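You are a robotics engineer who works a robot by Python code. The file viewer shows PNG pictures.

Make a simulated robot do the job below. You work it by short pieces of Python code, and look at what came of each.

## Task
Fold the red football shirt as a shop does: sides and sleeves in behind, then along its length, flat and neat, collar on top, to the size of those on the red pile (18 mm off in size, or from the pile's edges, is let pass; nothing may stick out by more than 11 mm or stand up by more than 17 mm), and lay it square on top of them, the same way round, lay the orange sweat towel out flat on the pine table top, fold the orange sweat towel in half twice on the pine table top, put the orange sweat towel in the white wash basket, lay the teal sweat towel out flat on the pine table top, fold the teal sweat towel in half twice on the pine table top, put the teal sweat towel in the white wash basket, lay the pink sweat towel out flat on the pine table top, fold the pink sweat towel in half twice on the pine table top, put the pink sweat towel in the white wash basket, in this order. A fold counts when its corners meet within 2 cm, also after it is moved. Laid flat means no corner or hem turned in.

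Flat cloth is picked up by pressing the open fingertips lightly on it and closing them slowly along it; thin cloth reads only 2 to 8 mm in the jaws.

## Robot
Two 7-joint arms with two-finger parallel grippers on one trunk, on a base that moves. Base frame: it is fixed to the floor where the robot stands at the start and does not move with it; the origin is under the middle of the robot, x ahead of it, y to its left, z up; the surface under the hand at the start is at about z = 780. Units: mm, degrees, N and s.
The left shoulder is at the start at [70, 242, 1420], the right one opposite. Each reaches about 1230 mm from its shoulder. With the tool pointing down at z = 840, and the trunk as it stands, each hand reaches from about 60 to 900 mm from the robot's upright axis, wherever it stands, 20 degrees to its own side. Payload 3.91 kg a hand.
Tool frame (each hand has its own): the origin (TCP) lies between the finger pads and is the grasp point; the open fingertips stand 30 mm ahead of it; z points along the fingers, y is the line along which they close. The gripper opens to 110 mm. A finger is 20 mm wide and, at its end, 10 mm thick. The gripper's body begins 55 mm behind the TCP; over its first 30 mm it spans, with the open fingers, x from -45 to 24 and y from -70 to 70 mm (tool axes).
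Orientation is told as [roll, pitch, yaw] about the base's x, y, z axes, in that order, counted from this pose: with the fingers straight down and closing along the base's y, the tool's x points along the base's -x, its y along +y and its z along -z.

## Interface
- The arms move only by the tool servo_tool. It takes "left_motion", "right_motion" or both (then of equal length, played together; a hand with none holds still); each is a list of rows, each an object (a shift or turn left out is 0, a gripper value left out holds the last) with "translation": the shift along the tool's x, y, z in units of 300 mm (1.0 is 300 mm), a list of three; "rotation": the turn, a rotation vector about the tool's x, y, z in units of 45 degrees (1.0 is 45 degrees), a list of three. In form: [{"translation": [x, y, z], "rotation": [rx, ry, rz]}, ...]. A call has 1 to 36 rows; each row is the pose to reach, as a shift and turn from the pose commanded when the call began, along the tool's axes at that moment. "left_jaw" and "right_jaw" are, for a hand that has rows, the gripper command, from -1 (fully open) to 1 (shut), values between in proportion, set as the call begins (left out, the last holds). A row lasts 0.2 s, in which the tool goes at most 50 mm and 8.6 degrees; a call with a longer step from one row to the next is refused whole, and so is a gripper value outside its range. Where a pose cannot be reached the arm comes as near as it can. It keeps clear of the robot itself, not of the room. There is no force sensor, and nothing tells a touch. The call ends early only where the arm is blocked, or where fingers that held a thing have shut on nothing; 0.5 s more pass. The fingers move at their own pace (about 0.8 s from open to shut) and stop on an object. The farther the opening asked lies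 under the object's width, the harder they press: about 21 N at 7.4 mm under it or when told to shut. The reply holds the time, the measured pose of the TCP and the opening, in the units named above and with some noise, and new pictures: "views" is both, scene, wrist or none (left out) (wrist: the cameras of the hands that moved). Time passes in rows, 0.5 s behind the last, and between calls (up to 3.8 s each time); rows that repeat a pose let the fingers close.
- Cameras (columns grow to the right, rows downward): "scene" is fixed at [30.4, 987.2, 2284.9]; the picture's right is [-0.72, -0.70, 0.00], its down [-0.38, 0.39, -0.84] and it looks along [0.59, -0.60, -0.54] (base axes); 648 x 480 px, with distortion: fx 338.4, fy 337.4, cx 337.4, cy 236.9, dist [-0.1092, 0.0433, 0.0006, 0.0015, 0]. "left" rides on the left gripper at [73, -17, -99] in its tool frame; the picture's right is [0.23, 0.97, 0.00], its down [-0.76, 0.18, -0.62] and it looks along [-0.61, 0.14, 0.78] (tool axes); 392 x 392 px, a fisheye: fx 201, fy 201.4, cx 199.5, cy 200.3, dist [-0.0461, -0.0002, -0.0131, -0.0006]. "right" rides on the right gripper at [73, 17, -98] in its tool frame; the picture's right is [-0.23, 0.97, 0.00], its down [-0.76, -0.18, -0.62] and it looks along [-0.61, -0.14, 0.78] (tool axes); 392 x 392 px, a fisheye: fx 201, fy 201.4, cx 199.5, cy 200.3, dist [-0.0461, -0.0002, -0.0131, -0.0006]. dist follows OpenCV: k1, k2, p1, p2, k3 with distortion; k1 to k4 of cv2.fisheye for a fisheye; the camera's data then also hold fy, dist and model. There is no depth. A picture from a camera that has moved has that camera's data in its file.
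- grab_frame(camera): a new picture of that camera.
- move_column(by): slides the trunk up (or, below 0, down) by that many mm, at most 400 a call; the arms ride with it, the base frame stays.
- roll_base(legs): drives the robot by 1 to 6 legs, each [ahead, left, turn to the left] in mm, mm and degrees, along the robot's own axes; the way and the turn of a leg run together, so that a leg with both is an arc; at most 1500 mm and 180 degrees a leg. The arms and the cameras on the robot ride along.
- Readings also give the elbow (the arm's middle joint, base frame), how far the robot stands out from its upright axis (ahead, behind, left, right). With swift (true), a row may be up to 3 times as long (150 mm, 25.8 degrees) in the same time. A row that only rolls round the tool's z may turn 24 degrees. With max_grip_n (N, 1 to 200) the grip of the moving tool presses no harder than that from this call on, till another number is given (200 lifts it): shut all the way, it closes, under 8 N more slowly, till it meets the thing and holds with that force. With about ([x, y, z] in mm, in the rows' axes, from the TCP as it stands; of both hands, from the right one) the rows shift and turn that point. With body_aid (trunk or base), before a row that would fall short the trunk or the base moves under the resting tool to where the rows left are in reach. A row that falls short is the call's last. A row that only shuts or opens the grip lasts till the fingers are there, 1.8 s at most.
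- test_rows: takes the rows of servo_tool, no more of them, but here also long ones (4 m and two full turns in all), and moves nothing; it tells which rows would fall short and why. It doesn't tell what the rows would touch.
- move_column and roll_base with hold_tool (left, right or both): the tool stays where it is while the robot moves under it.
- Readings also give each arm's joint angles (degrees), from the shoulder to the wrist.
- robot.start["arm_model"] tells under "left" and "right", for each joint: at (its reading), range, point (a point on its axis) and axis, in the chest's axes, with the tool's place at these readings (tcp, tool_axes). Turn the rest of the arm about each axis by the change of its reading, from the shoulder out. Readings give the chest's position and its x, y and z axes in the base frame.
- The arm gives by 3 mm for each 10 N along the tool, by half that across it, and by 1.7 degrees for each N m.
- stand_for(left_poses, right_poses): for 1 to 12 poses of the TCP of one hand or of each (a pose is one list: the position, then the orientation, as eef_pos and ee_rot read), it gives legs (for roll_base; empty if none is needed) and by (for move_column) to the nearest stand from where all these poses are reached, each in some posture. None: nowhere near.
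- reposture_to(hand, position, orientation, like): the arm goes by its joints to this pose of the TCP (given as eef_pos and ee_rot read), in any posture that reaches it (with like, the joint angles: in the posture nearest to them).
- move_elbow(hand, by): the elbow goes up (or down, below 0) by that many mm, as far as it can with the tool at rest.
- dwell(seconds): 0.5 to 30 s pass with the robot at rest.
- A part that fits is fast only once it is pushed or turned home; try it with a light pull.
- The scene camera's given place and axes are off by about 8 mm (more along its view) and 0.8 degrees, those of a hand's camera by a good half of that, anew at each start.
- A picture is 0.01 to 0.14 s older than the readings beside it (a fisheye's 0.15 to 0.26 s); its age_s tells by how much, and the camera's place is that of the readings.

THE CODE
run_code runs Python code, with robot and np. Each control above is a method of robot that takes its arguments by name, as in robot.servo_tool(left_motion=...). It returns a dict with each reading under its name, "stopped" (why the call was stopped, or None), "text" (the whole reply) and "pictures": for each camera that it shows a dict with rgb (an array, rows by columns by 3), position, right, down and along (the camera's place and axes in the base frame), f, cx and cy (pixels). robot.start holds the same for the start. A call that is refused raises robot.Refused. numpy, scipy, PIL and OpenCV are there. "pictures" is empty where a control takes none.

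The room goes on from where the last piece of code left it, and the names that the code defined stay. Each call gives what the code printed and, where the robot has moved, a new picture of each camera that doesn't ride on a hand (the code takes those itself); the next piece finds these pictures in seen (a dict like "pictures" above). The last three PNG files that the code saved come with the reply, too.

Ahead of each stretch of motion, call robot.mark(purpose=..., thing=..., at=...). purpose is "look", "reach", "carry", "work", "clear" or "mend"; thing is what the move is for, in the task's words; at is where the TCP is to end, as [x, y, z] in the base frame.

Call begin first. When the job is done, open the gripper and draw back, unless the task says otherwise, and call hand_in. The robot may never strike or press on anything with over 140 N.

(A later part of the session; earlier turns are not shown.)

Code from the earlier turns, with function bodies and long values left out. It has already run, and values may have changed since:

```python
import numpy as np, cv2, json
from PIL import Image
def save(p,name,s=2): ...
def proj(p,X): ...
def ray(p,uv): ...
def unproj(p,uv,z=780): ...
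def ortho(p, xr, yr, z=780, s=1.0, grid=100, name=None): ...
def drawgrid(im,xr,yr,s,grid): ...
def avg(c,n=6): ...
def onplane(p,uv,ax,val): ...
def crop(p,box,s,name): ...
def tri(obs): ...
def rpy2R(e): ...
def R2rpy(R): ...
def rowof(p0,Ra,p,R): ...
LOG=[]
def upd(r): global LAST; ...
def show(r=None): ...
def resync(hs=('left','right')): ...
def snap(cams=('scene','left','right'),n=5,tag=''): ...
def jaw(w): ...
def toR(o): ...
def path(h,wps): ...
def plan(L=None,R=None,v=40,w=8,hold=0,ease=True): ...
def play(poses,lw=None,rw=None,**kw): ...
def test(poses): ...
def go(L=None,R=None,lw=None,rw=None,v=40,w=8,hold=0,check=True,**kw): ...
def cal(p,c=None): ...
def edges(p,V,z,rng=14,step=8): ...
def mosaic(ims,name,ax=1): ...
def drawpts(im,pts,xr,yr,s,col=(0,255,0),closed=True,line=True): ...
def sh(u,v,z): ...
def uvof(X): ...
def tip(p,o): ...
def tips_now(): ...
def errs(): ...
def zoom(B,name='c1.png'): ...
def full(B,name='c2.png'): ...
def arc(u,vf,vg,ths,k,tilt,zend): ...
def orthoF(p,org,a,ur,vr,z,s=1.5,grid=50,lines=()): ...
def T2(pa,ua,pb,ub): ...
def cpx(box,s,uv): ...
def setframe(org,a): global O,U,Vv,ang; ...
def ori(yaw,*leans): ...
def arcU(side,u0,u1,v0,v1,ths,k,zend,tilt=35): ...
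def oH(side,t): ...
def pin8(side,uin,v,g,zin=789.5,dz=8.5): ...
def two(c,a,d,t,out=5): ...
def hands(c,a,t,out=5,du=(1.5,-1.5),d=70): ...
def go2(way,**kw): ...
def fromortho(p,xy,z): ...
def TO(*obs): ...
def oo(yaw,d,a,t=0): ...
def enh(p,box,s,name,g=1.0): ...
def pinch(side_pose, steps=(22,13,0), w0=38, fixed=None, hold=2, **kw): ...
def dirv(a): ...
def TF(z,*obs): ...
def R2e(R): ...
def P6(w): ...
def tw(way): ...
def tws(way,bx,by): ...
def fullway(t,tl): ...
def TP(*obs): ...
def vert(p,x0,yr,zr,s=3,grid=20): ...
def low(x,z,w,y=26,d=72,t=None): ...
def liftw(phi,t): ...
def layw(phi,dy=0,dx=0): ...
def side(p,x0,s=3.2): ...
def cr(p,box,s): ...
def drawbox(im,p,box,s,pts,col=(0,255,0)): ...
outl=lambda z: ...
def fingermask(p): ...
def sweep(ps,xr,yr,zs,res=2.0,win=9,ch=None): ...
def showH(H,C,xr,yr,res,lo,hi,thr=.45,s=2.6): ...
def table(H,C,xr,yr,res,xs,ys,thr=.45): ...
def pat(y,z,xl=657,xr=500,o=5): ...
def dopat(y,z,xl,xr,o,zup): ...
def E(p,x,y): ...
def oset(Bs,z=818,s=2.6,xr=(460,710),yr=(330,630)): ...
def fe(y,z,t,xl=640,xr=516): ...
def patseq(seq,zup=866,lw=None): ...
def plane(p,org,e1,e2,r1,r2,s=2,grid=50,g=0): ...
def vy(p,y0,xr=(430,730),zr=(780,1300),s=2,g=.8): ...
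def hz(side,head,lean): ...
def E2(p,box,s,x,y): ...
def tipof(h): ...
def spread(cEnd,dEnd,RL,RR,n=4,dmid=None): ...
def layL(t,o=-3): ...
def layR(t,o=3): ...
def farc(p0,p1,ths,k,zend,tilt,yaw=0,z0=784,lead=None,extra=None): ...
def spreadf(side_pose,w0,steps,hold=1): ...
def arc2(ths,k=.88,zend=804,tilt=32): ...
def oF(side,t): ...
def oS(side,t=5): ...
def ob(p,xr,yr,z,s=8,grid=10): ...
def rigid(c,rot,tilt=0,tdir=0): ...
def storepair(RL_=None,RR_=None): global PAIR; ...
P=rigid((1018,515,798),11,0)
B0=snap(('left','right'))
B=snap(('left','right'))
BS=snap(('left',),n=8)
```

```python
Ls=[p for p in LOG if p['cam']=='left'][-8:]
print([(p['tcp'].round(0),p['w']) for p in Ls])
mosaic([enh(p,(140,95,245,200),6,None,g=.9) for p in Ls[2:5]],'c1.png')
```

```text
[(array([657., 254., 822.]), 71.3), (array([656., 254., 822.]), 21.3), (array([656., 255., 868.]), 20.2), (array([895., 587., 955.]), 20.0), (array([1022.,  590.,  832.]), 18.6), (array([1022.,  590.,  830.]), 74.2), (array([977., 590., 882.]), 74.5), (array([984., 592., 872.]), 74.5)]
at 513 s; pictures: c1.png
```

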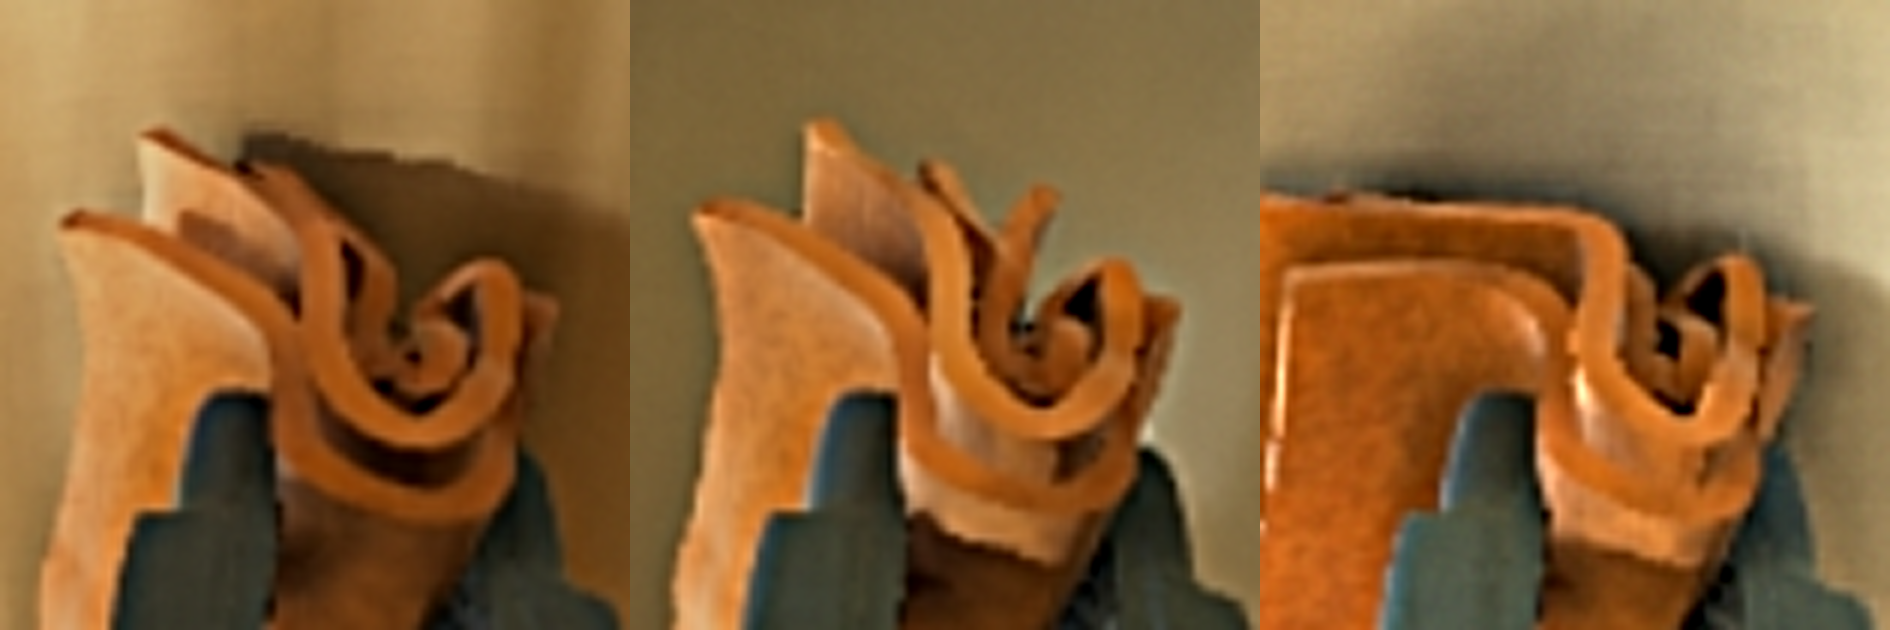

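```python
robot.mark(purpose='work',thing='orange sweat towel: pat it flat in the basket',at=[1018,595,826])
Rp=ori(-90,(90,6))
go(L=[tip((1008,590,848),ori(-90,(90,18))),tip((1019,594,830),Rp),tip((1019,594,794),Rp)],lw=8,v=20,hold=2); show()
B0=snap(('left',))
go(L=[tip((1015,592,825),Rp),tip((980,575,846),ori(-90,(90,35)))],v=30); show()
BS2=snap(('left',),n=8)
mosaic([plane(b['left'],[0,612,0],[-1,0,0],[0,0,1],(-1080,-910),(770,830),s=9,grid=10,g=.8) for b in(B0,BS2)],'c2.png',0)
```

```text
left [1019.1, 596.8, 827.7] [0.0, -5.9, -90.1] w 8.1 cmd [1019.   597.1  823.8] [  0.  -6. -90.] elb [600.0, 815.1, 1238.0] q [76.8, 40.0, -104.1, 69.1, 93.5, -61.9, -61.4]
right [970.8, 438.6, 881.3] [0.0, -0.1, 89.8] w 74.5 cmd [971.7 439.7 880. ] [ 0.  0. 90.] elb [687.0, 25.0, 1176.0] q [71.7, 2.3, -90.7, 61.8, 74.0, -79.7, -29.1]
t 514.4 stopped None base [105.3, 256.1, -0.0] chest [118.9, 259.0, 1345.9]
left [980.1, 591.7, 871.8] [0.0, -34.9, -90.0] w 8.4 cmd [980.  592.2 870.6] [ -0. -35. -90.] elb [535.0, 879.0, 1211.0] q [69.3, 49.0, -90.8, 74.5, 117.1, -58.1, -79.0]
right [971.4, 439.0, 880.6] [0.0, -0.1, 89.8] w 74.5 cmd [971.7 439.7 880. ] [ 0.  0. 90.] elb [687.0, 25.0, 1176.0] q [71.7, 2.4, -90.6, 61.8, 74.0, -79.6, -29.2]
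t 516.2 stopped None base [105.3, 256.1, -0.0] chest [119.6, 260.1, 1346.2]
at 516 s; pictures: scene, c2.png
```

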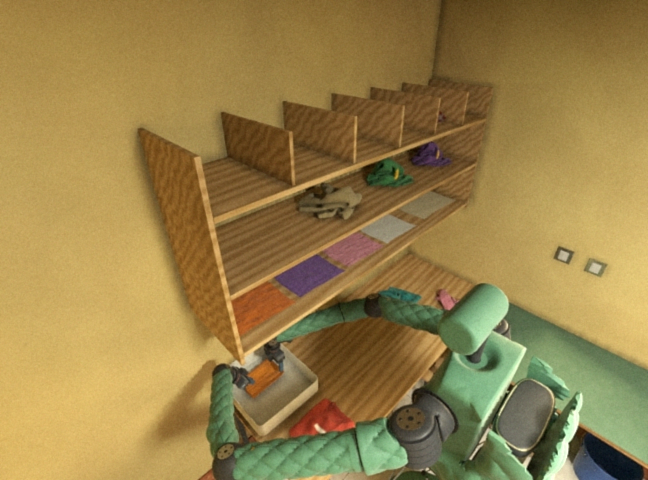

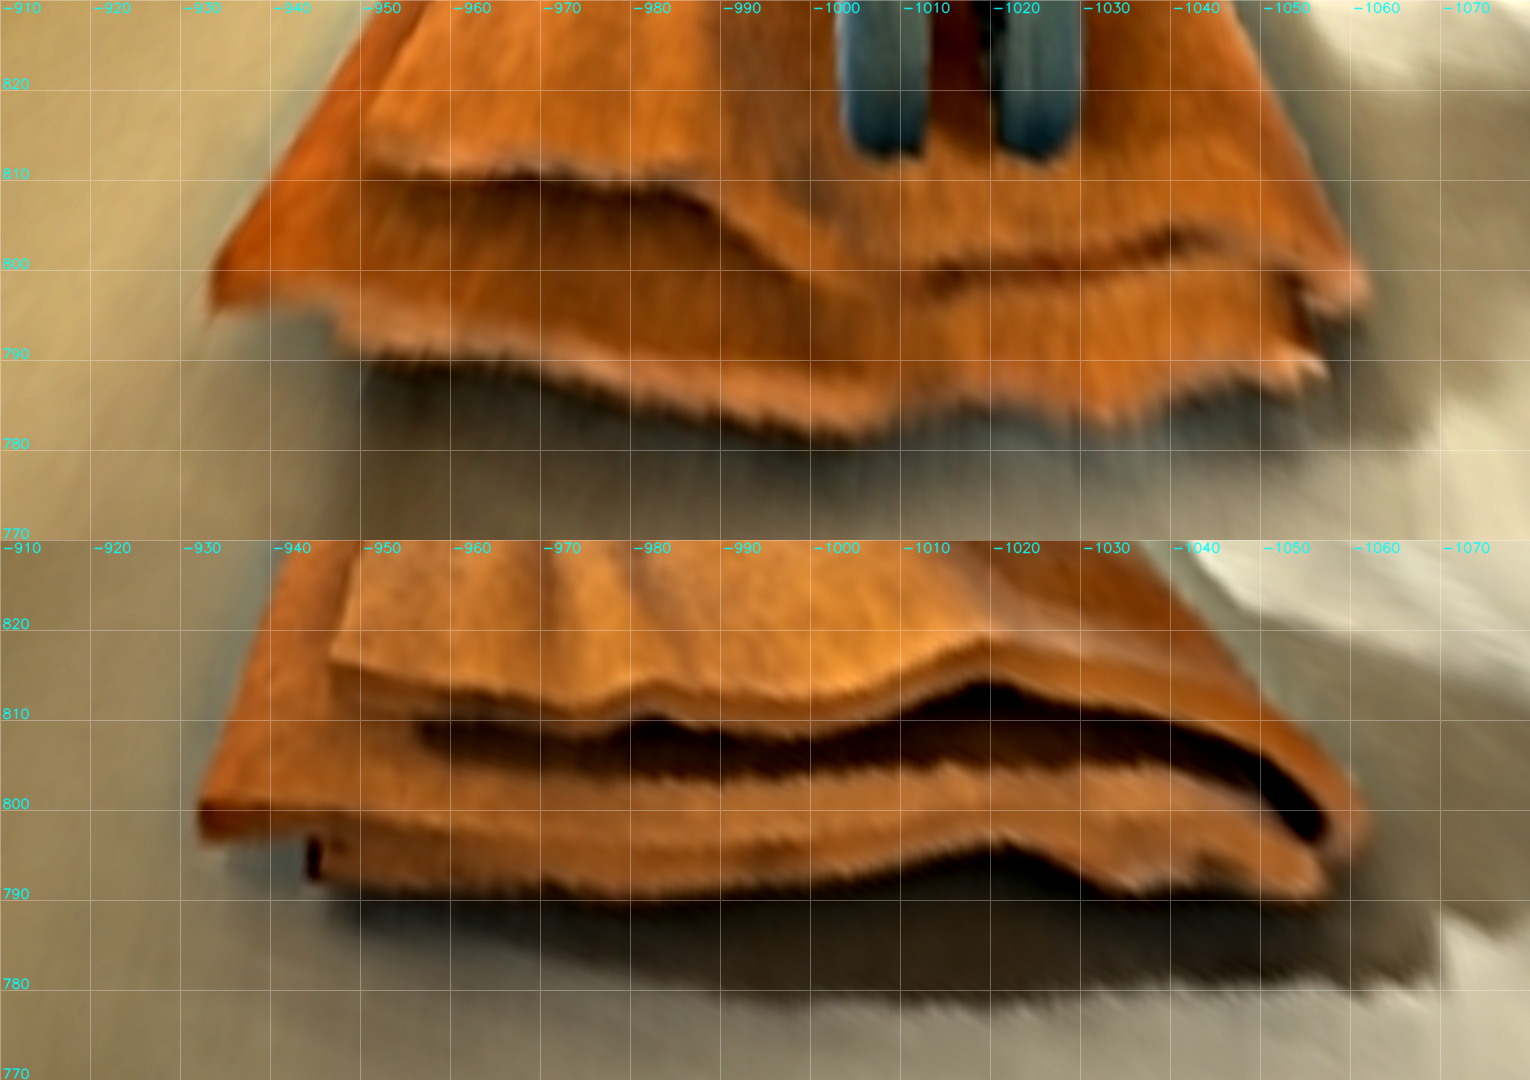

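```python
go(L=[tip((960,595,836),ori(-90,(90,14))),tip((956,601,822),Rp),tip((956,601,793),Rp)],lw=0,v=20,hold=5); show()
B0=snap(('left',))
go(L=[tip((958,598,825),Rp),tip((968,565,850),ori(-90))],v=25)
BT=snap(('left',),n=8)
go(L=[tip((965,575,846),ori(-90,(90,35)))],v=30); show()
BS2=snap(('left',),n=8)
print([cal(b['left'])['position'].round(0) for b in(BT,BS2)])
mosaic([plane(b['left'],[0,612,0],[-1,0,0],[0,0,1],(-1080,-910),(770,830),s=9,grid=10,g=.8) for b in(BT,BS2)],'c2.png',0)
```

```text
left [955.8, 603.5, 825.9] [0.2, -5.8, -90.0] w 0.0 cmd [956.  604.1 822.8] [  0.  -6. -90.] elb [565.0, 860.0, 1247.0] q [76.9, 46.1, -105.4, 80.5, 89.1, -60.2, -55.0]
right [971.0, 439.1, 880.9] [0.0, -0.1, 89.8] w 74.5 cmd [971.7 439.7 880. ] [ 0.  0. 90.] elb [687.0, 26.0, 1176.0] q [71.7, 2.3, -90.7, 61.6, 74.0, -79.6, -29.2]
t 518.7 stopped None base [105.3, 256.1, -0.0] chest [118.6, 259.6, 1346.3]
left [964.7, 591.6, 872.2] [-0.2, -34.9, -89.9] w 0.0 cmd [965.  592.2 870.6] [ -0. -35. -90.] elb [526.0, 889.0, 1215.0] q [69.4, 50.4, -91.6, 77.1, 116.8, -57.2, -78.0]
right [971.2, 439.1, 881.0] [0.0, -0.1, 89.9] w 74.5 cmd [971.7 439.7 880. ] [ 0.  0. 90.] elb [687.0, 24.0, 1177.0] q [71.7, 2.4, -90.6, 61.8, 74.0, -79.6, -29.2]
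t 521.8 stopped None base [105.3, 256.1, -0.0] chest [119.3, 260.4, 1346.4]
[array([949., 639., 979.]), array([948., 708., 911.])]
at 522 s; pictures: scene, c2.png
```

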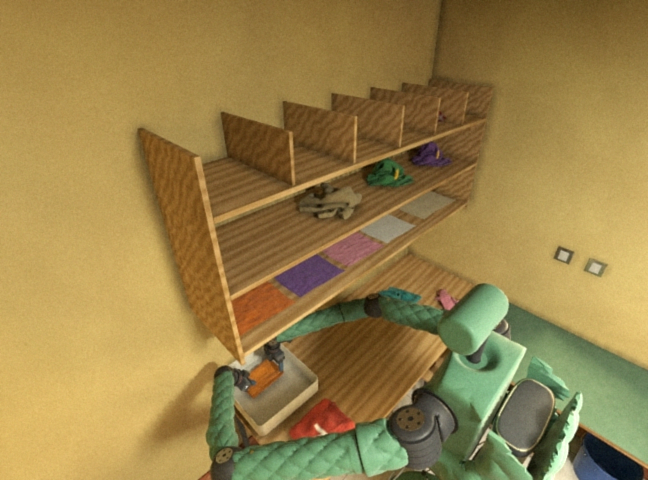

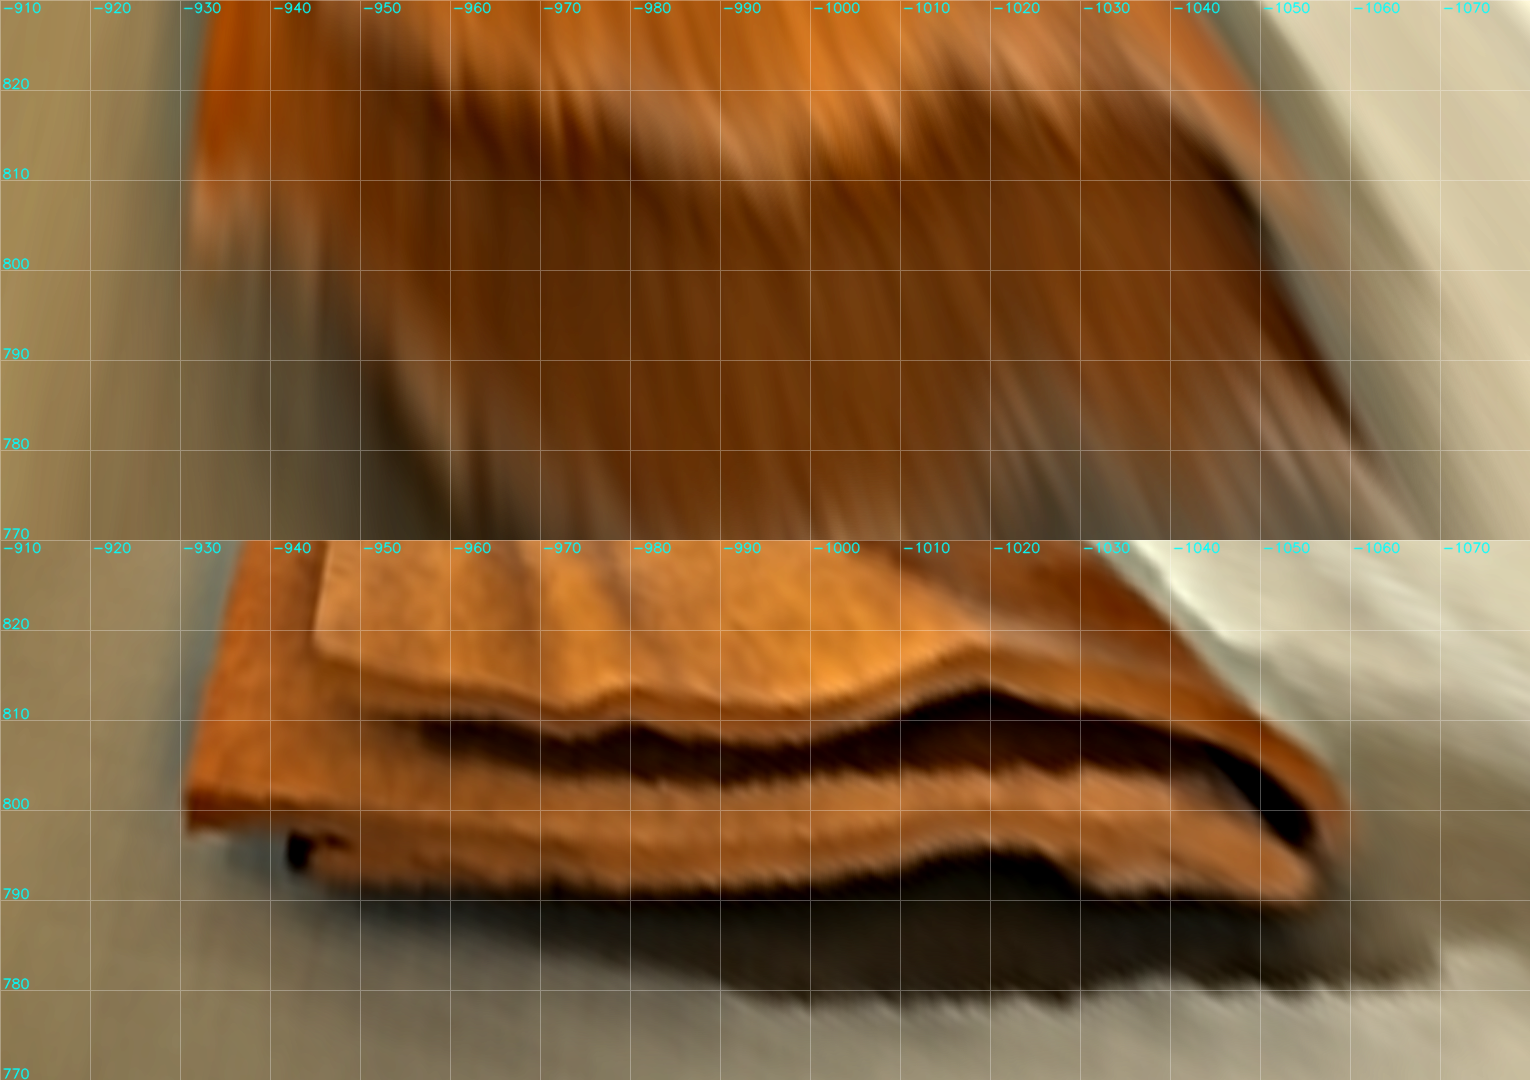

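```python
def eo(p,xr,yr,z,s=12,g=.8): return plane(p,[0,0,z],[0,1,0],[1,0,0],yr,xr,s,grid=10,g=g)
mosaic([eo(b['left'],(920,990),(580,630),800) for b in(BT,BS2)],'c1.png')
```

```text
at 522 s; pictures: c1.png
```

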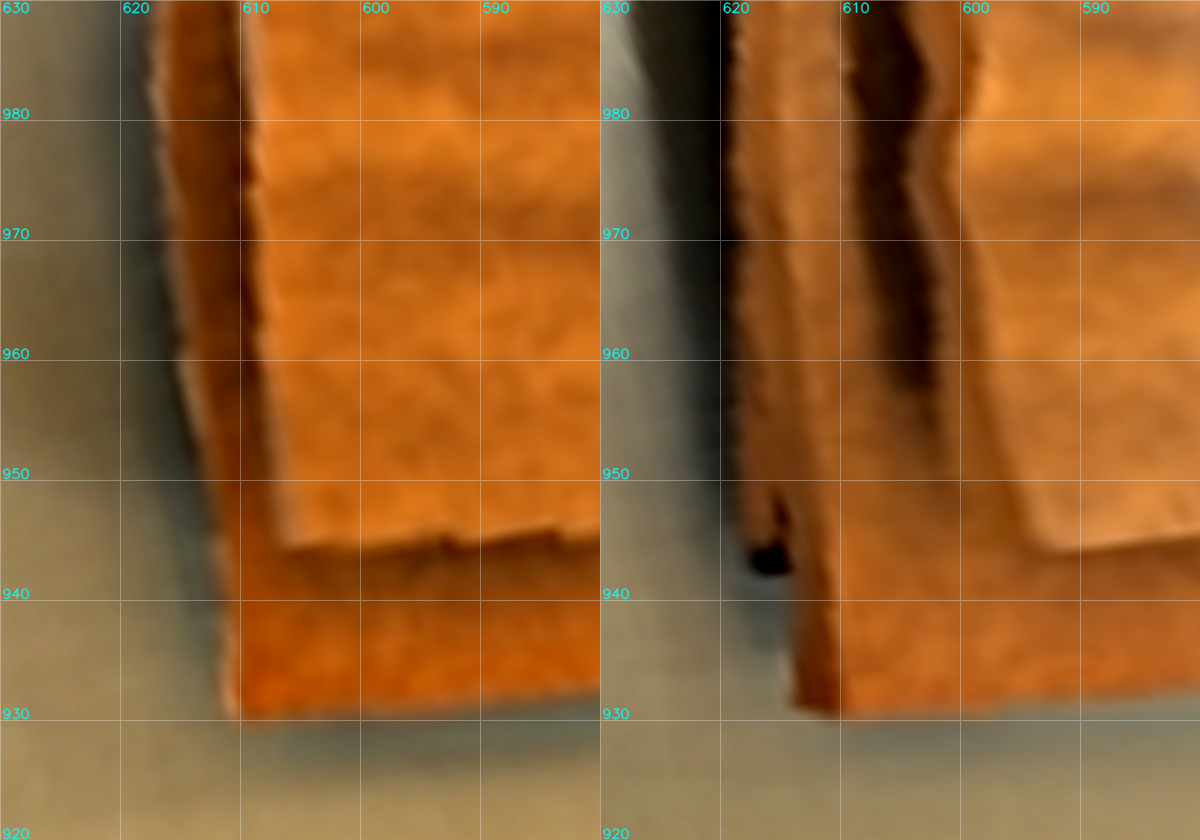

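```python
xr=(920,1070); yr=(520,625)
H,C,_=sweep([BT['left'],BS2['left']],xr,yr,np.arange(786,826,1.0),res=1.0,win=12)
Image.fromarray(showH(H,C,xr,yr,1.0,790,820,s=6)).save('c1.png')
table(H,C,xr,yr,1.0,range(1055,925,-10),range(612,525,-8))
```

```text
y   612  604  596  588  580  572  564  556  548  540  532
1055    803    .    .    .    .    .    .    .    .  813  812
1045      .    .    .    .  823    .    .  797  796  814  813
1035    809  809    .    .    .    .    .    .  802  814  814
1025    790  790    .    .    .    .    .    .  801  801  813
1015    790  811    .    .    .    .    .    .  798  810    .
1005    788  788    .    .    .    .    .    .  808  809    .
995    807  787  812    .  802  800  808  808    .    .    .
985    808  786  812  811  809  809  808  808  789    .    .
975    807  786  812  812  811  810  808  808  788    .    .
965    808  808  813  813  812  811  810  817    .    .    .
955    808  810  812  812  812  811  811  811  818  813  812
945    815  815  812  808  812  803  810  810  819  813  812
935      .  815  812  808  801  791  790  809  817  812  812
at 522 s; pictures: c1.png
```

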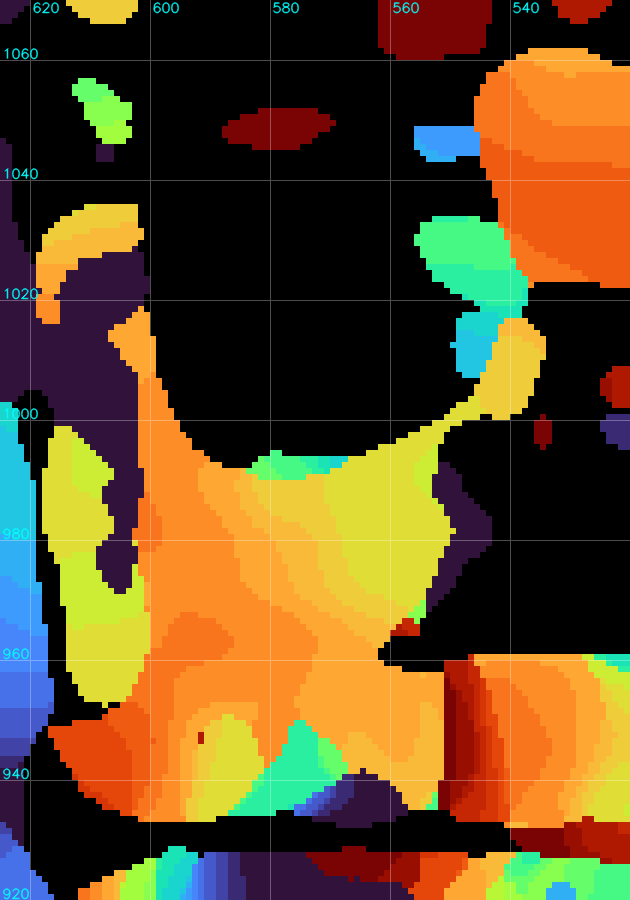

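```python
robot.mark(purpose='clear',thing='white wash basket',at=[660,400,1010])
go(L=[tip((900,560,925),ori(-90,(90,30))),tip((770,500,965),ori(-90,(90,30))),tip((660,440,985),ori(-90,(90,35)))],
   R=[tip((900,400,925),ori(85)),tip((780,240,965),ori(60)),tip((720,60,975),ori(30))],lw=45,rw=40,v=46,w=8.4); show()
robot.mark(purpose='reach',thing='teal sweat towel',at=[700,-450,980])
r=upd(robot.roll_base(legs=[[-38,-270,0]])); resync(); show()
B=snap(('scene','right'))
crop(B['scene'],(350,260,490,340),10,'c1.png'); full({'right':B['right']})
```

```text
left [659.4, 456.5, 1010.7] [0.1, -34.8, -90.1] w 45.4 cmd [ 660.   457.2 1009.6] [ -0. -35. -90.] elb [404.0, 985.0, 1287.0] q [76.5, 68.3, -97.7, 129.7, 92.4, -47.4, -35.6]
right [719.1, 58.6, 1004.8] [0.0, -0.2, 30.3] w 40.5 cmd [ 720.   60. 1005.] [ 0.  0. 30.] elb [506.0, -399.0, 1230.0] q [70.2, 53.0, -84.8, 123.6, 73.7, -87.4, 39.9]
t 525.5 stopped None base [105.3, 256.1, -0.0] chest [114.4, 255.6, 1346.0]
left [619.9, 181.4, 1011.1] [0.2, -34.8, -89.9] w 45.4 cmd [ 619.9  181.4 1011.1] [  0.2 -34.8 -89.9] elb [363.0, 710.0, 1287.0] q [76.6, 68.2, -97.7, 129.7, 92.3, -47.4, -35.6]
right [680.7, -215.9, 1004.5] [0.0, -0.1, 30.0] w 40.5 cmd [ 680.7 -215.9 1004.5] [ 0.  -0.1 30. ] elb [470.0, -673.0, 1230.0] q [70.2, 53.0, -84.7, 123.6, 73.7, -87.5, 40.4]
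t 528.1 stopped None base [64.1, -21.9, -0.1] chest [75.7, -21.3, 1346.1]
at 528 s; pictures: scene, c1.png, c2.png
```

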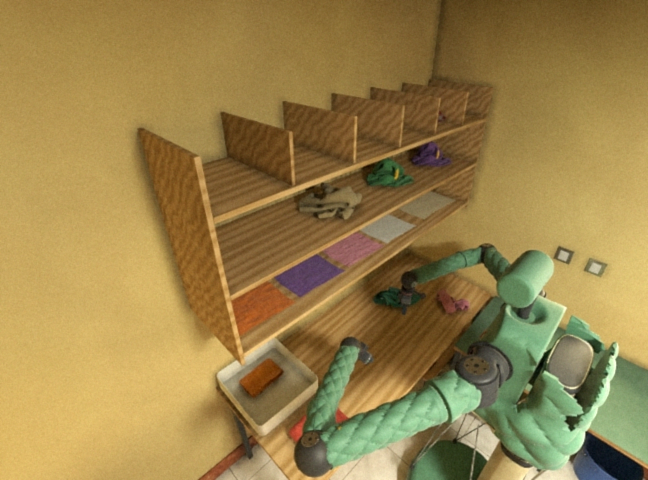

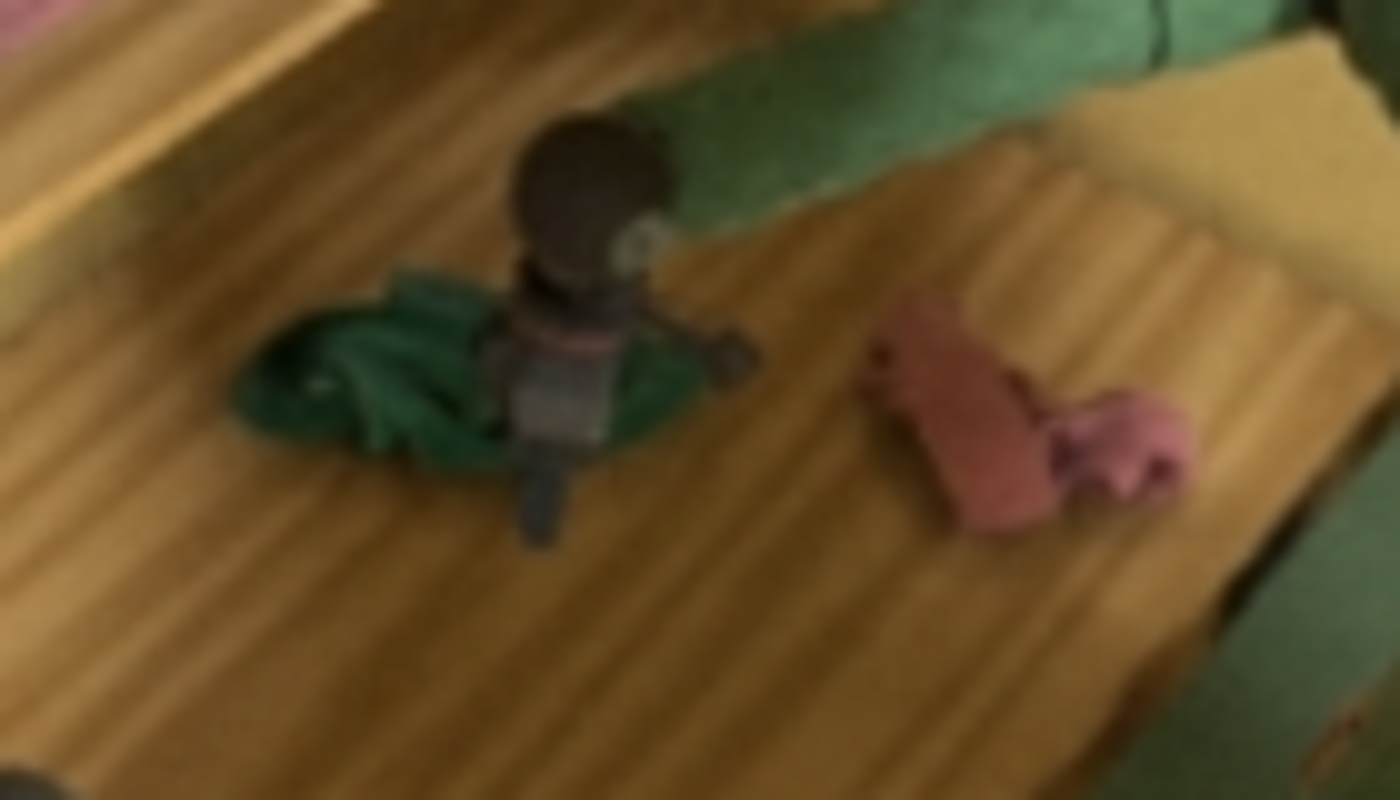

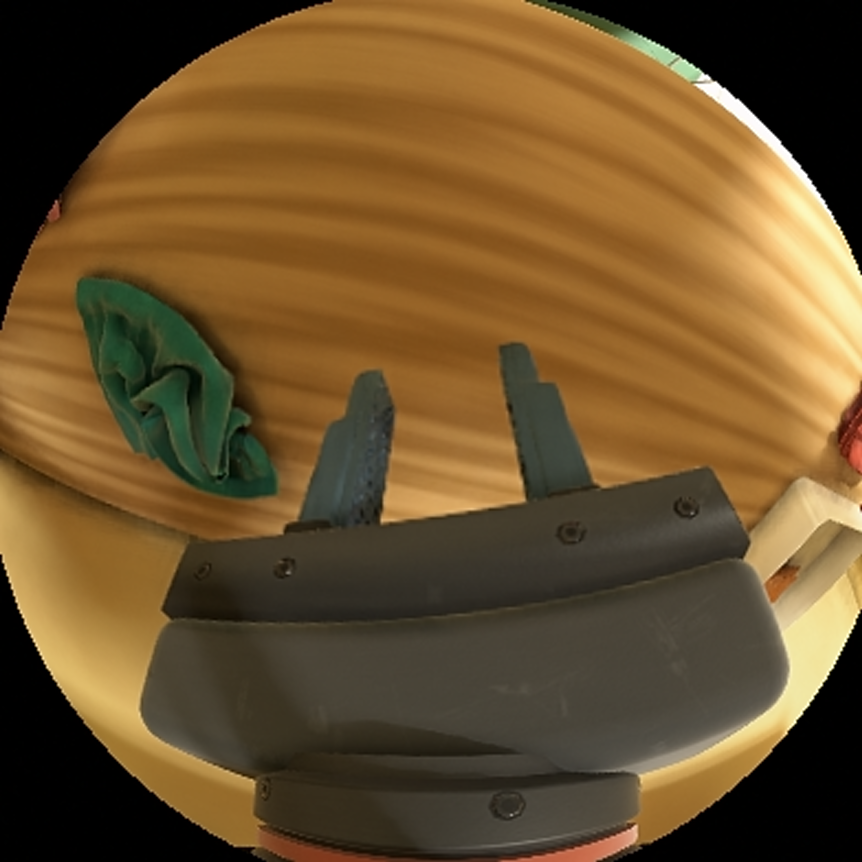

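```python
BA=B
go(R=[tip((740,-400,930),ori(10)),tip((775,-520,870),ori(-15))],v=46,w=8.4); show()
B=snap(('right',))
full(B)
mosaic([enh(dict(rgb=orthoF(b['right'],(0,0),0,(700,1040),(-620,-280),783,s=2.6,grid=50)),(0,0,2000,2000),1,None,g=.5) for b in(BA,B)],'c1.png')
```

```text
left [620.0, 181.5, 1011.0] [0.1, -34.8, -89.9] w 45.4 cmd [ 619.9  181.4 1011.1] [  0.2 -34.8 -89.9] elb [363.0, 710.0, 1288.0] q [76.5, 68.2, -97.7, 129.6, 92.4, -47.4, -35.7]
right [775.2, -520.4, 899.2] [0.1, 0.3, -14.8] w 40.5 cmd [ 775. -520.  900.] [  0.   0. -15.] elb [348.0, -751.0, 1242.0] q [62.6, 67.9, -82.7, 99.8, 76.5, -73.8, 48.0]
t 530.4 stopped None base [64.1, -21.8, 0.0] chest [75.5, -21.8, 1346.3]
at 530 s; pictures: scene, c2.png, c1.png
```

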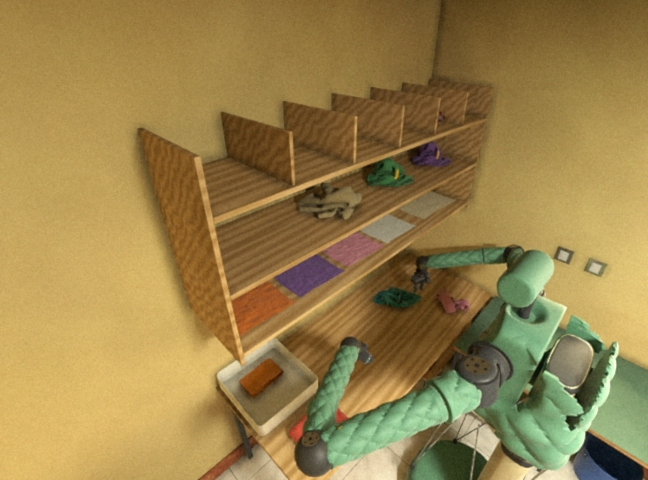

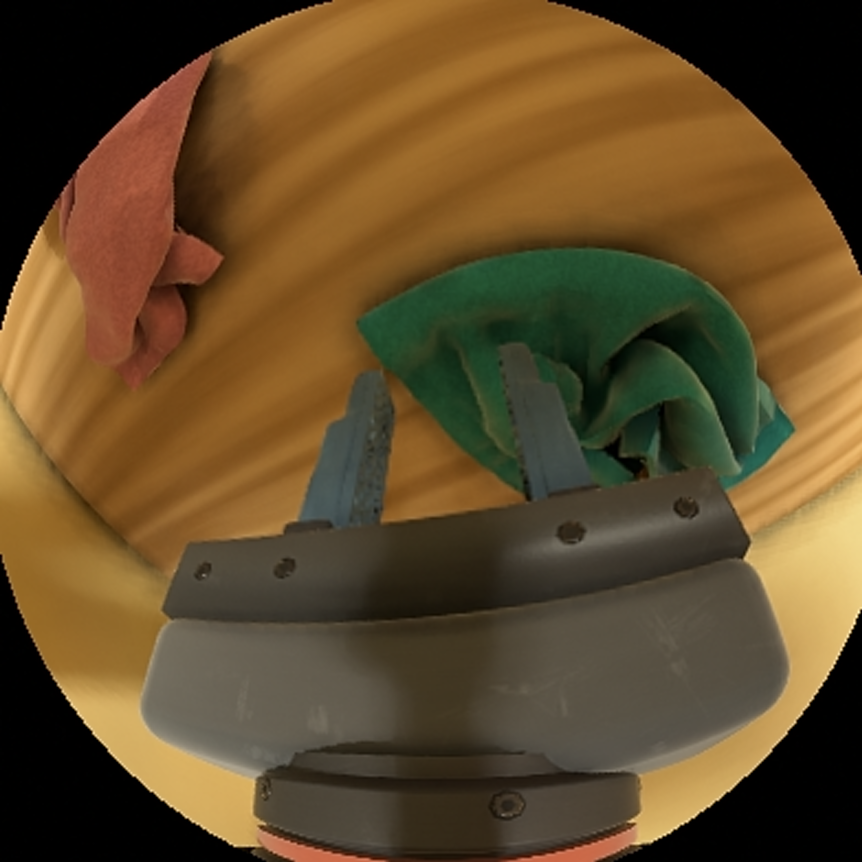

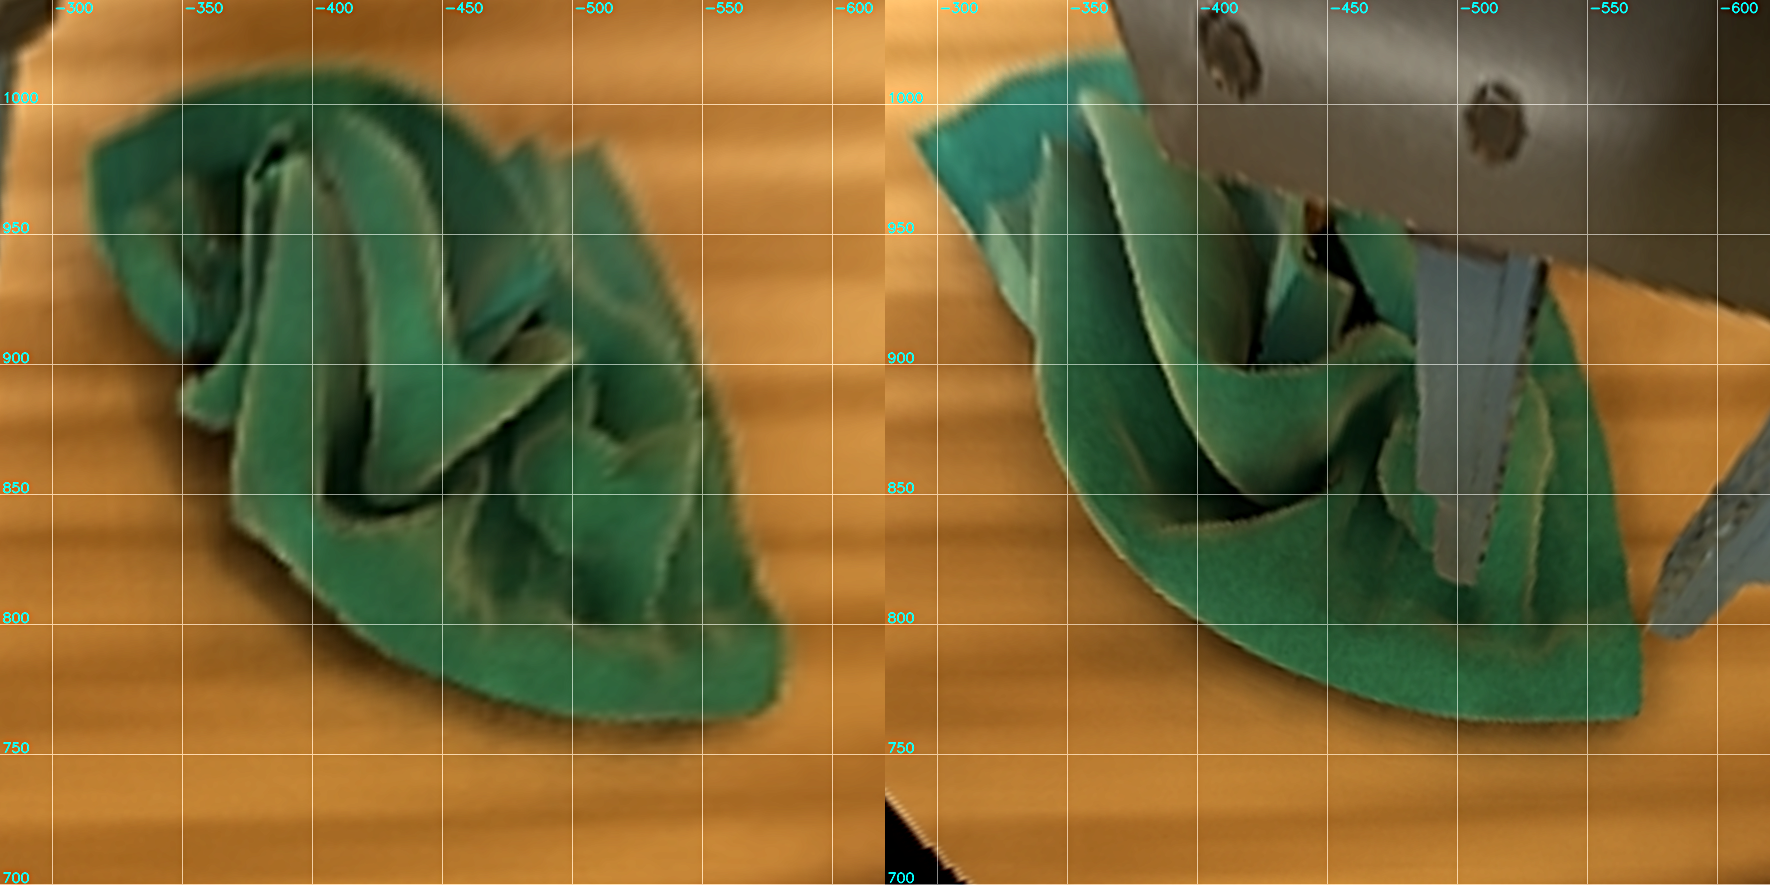

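```python
X=TP((BA['right'],(78,280),2.2),(B['right'],(356,322),2.2)); print(X)
Rc=ori(-42); c=np.array([X[0][0],X[0][1],780.]); pc=c+27*dirv(48)
robot.mark(purpose='reach',thing='teal sweat towel: first corner',at=list(pc+[0,0,30]))
go(R=[tip(pc+[0,3,55],ori(-35)),tip(pc+[0,0,30],Rc)],rw=38,v=35); show()
B2=snap(('right',))
mosaic([eo(b['right'],(740,840),(-600,-500),788,s=8) for b in(B,B2)],'c1.png')
```

```text
(array([ 762.7, -565.5,  793.8]), np.float64(0.1))
left [620.2, 181.5, 1010.9] [0.1, -34.8, -89.9] w 45.4 cmd [ 619.9  181.4 1011.1] [  0.2 -34.8 -89.9] elb [363.0, 710.0, 1288.0] q [76.5, 68.2, -97.7, 129.6, 92.4, -47.4, -35.7]
right [781.3, -544.7, 840.6] [0.1, 0.2, -42.0] w 37.5 cmd [ 780.8 -545.4  840. ] [  0.   0. -42.] elb [353.0, -744.0, 1221.0] q [58.8, 66.2, -83.0, 94.1, 75.5, -69.1, 71.8]
t 532.4 stopped None base [64.1, -21.8, 0.0] chest [75.7, -22.0, 1346.3]
at 532 s; pictures: scene, c1.png
```

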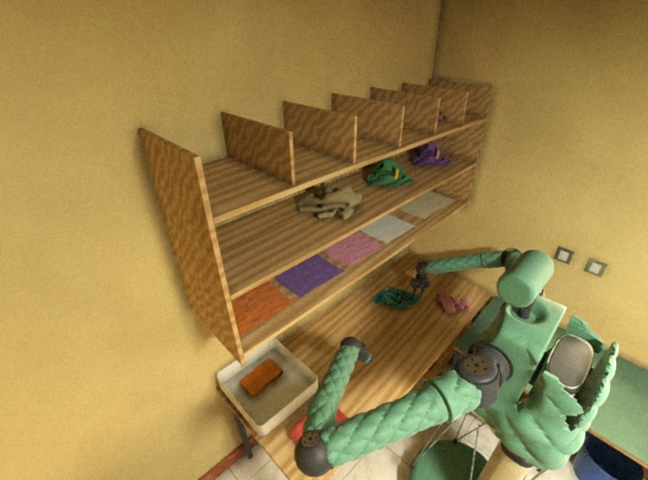

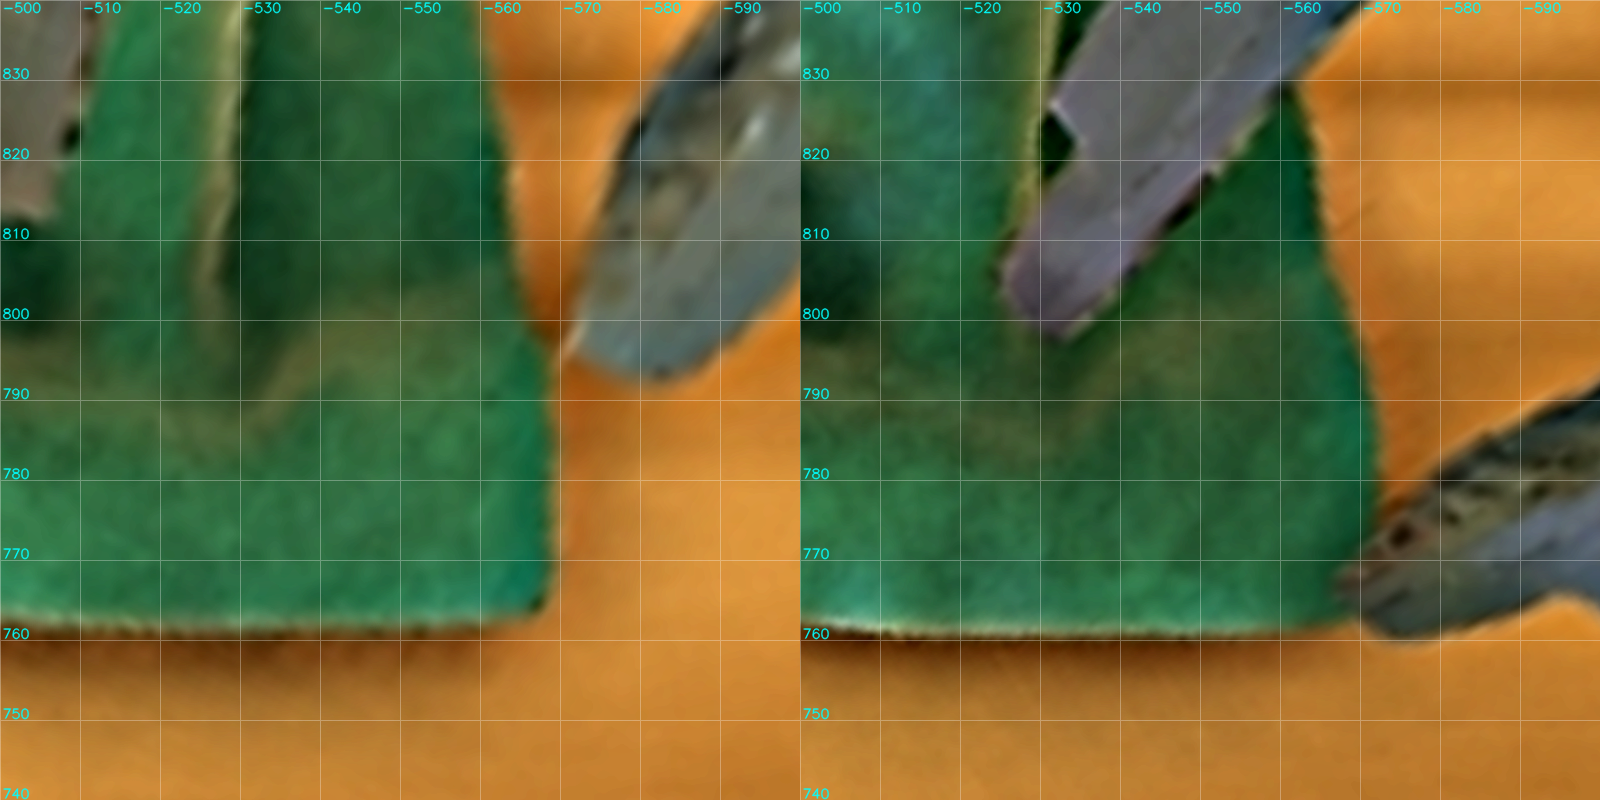

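```python
def near(p,P,r=45,s=8,g=.8):
    uv=proj(cal(p),np.array([P],float))[0]; x0=int(np.clip(uv[0]-r,0,p['rgb'].shape[1]-2*r)); y0=int(np.clip(uv[1]-r,0,p['rgb'].shape[0]-2*r))
    im=p['rgb'][y0:y0+2*r,x0:x0+2*r].astype(np.float32); im=cv2.resize(im,None,fx=s,fy=s,interpolation=cv2.INTER_CUBIC)
    im=im+g*(im-cv2.GaussianBlur(im,(0,0),s*3)); im=255*np.clip(im/np.percentile(im.max(2),98),0,1)**.7
    return im.astype(np.uint8),(x0,y0)
P=(775,-555,790)
cands=[]
for i,p in enumerate(LOG):
    if p['cam']=='scene': continue
    q=cal(p); d=np.array(P)-q['position']; 
    if d@q['along']/np.linalg.norm(d)>.55 and np.linalg.norm(d)<520: cands.append((i,p['cam'],q['position'].round(0),round(np.linalg.norm(d))))
print(cands)
mosaic([near(b['right'],P,r=40,s=8)[0] for b in(BA,B,B2)],'c1.png')
```

```text
[(11, 'right', array([ 611., -185.,  988.]), 451), (157, 'right', array([ 521., -173.,  972.]), 493), (202, 'right', array([ 584., -205.,  971.]), 438), (307, 'right', array([ 511., -393., 1098.]), 437), (308, 'right', array([ 612., -545.,  993.]), 261), (310, 'right', array([ 558., -482., 1057.]), 351), (419, 'right', array([ 606., -240., 1112.]), 481), (420, 'right', array([ 706., -485., 1007.]), 239), (421, 'right', array([ 735., -482.,  949.]), 179)]
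at 532 s; pictures: c1.png
```

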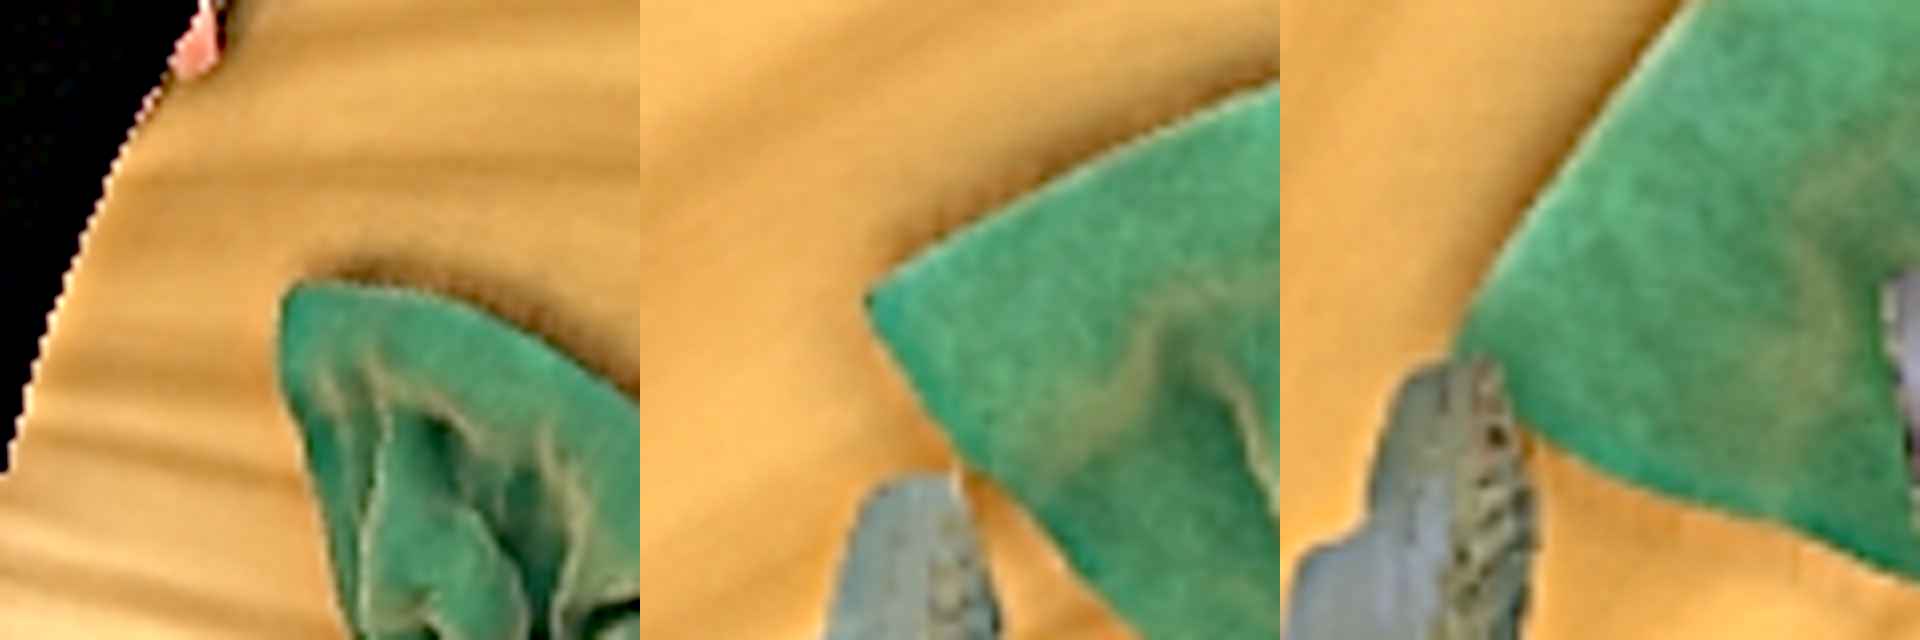

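```python
mosaic([near(LOG[i],P,r=25,s=12)[0] for i in(308,310,307)],'c1.png')
mosaic([near(LOG[i],(860,-450,800),r=70,s=6)[0] for i in(308,420)],'c2.png')
```

```text
at 532 s; pictures: c1.png, c2.png
```

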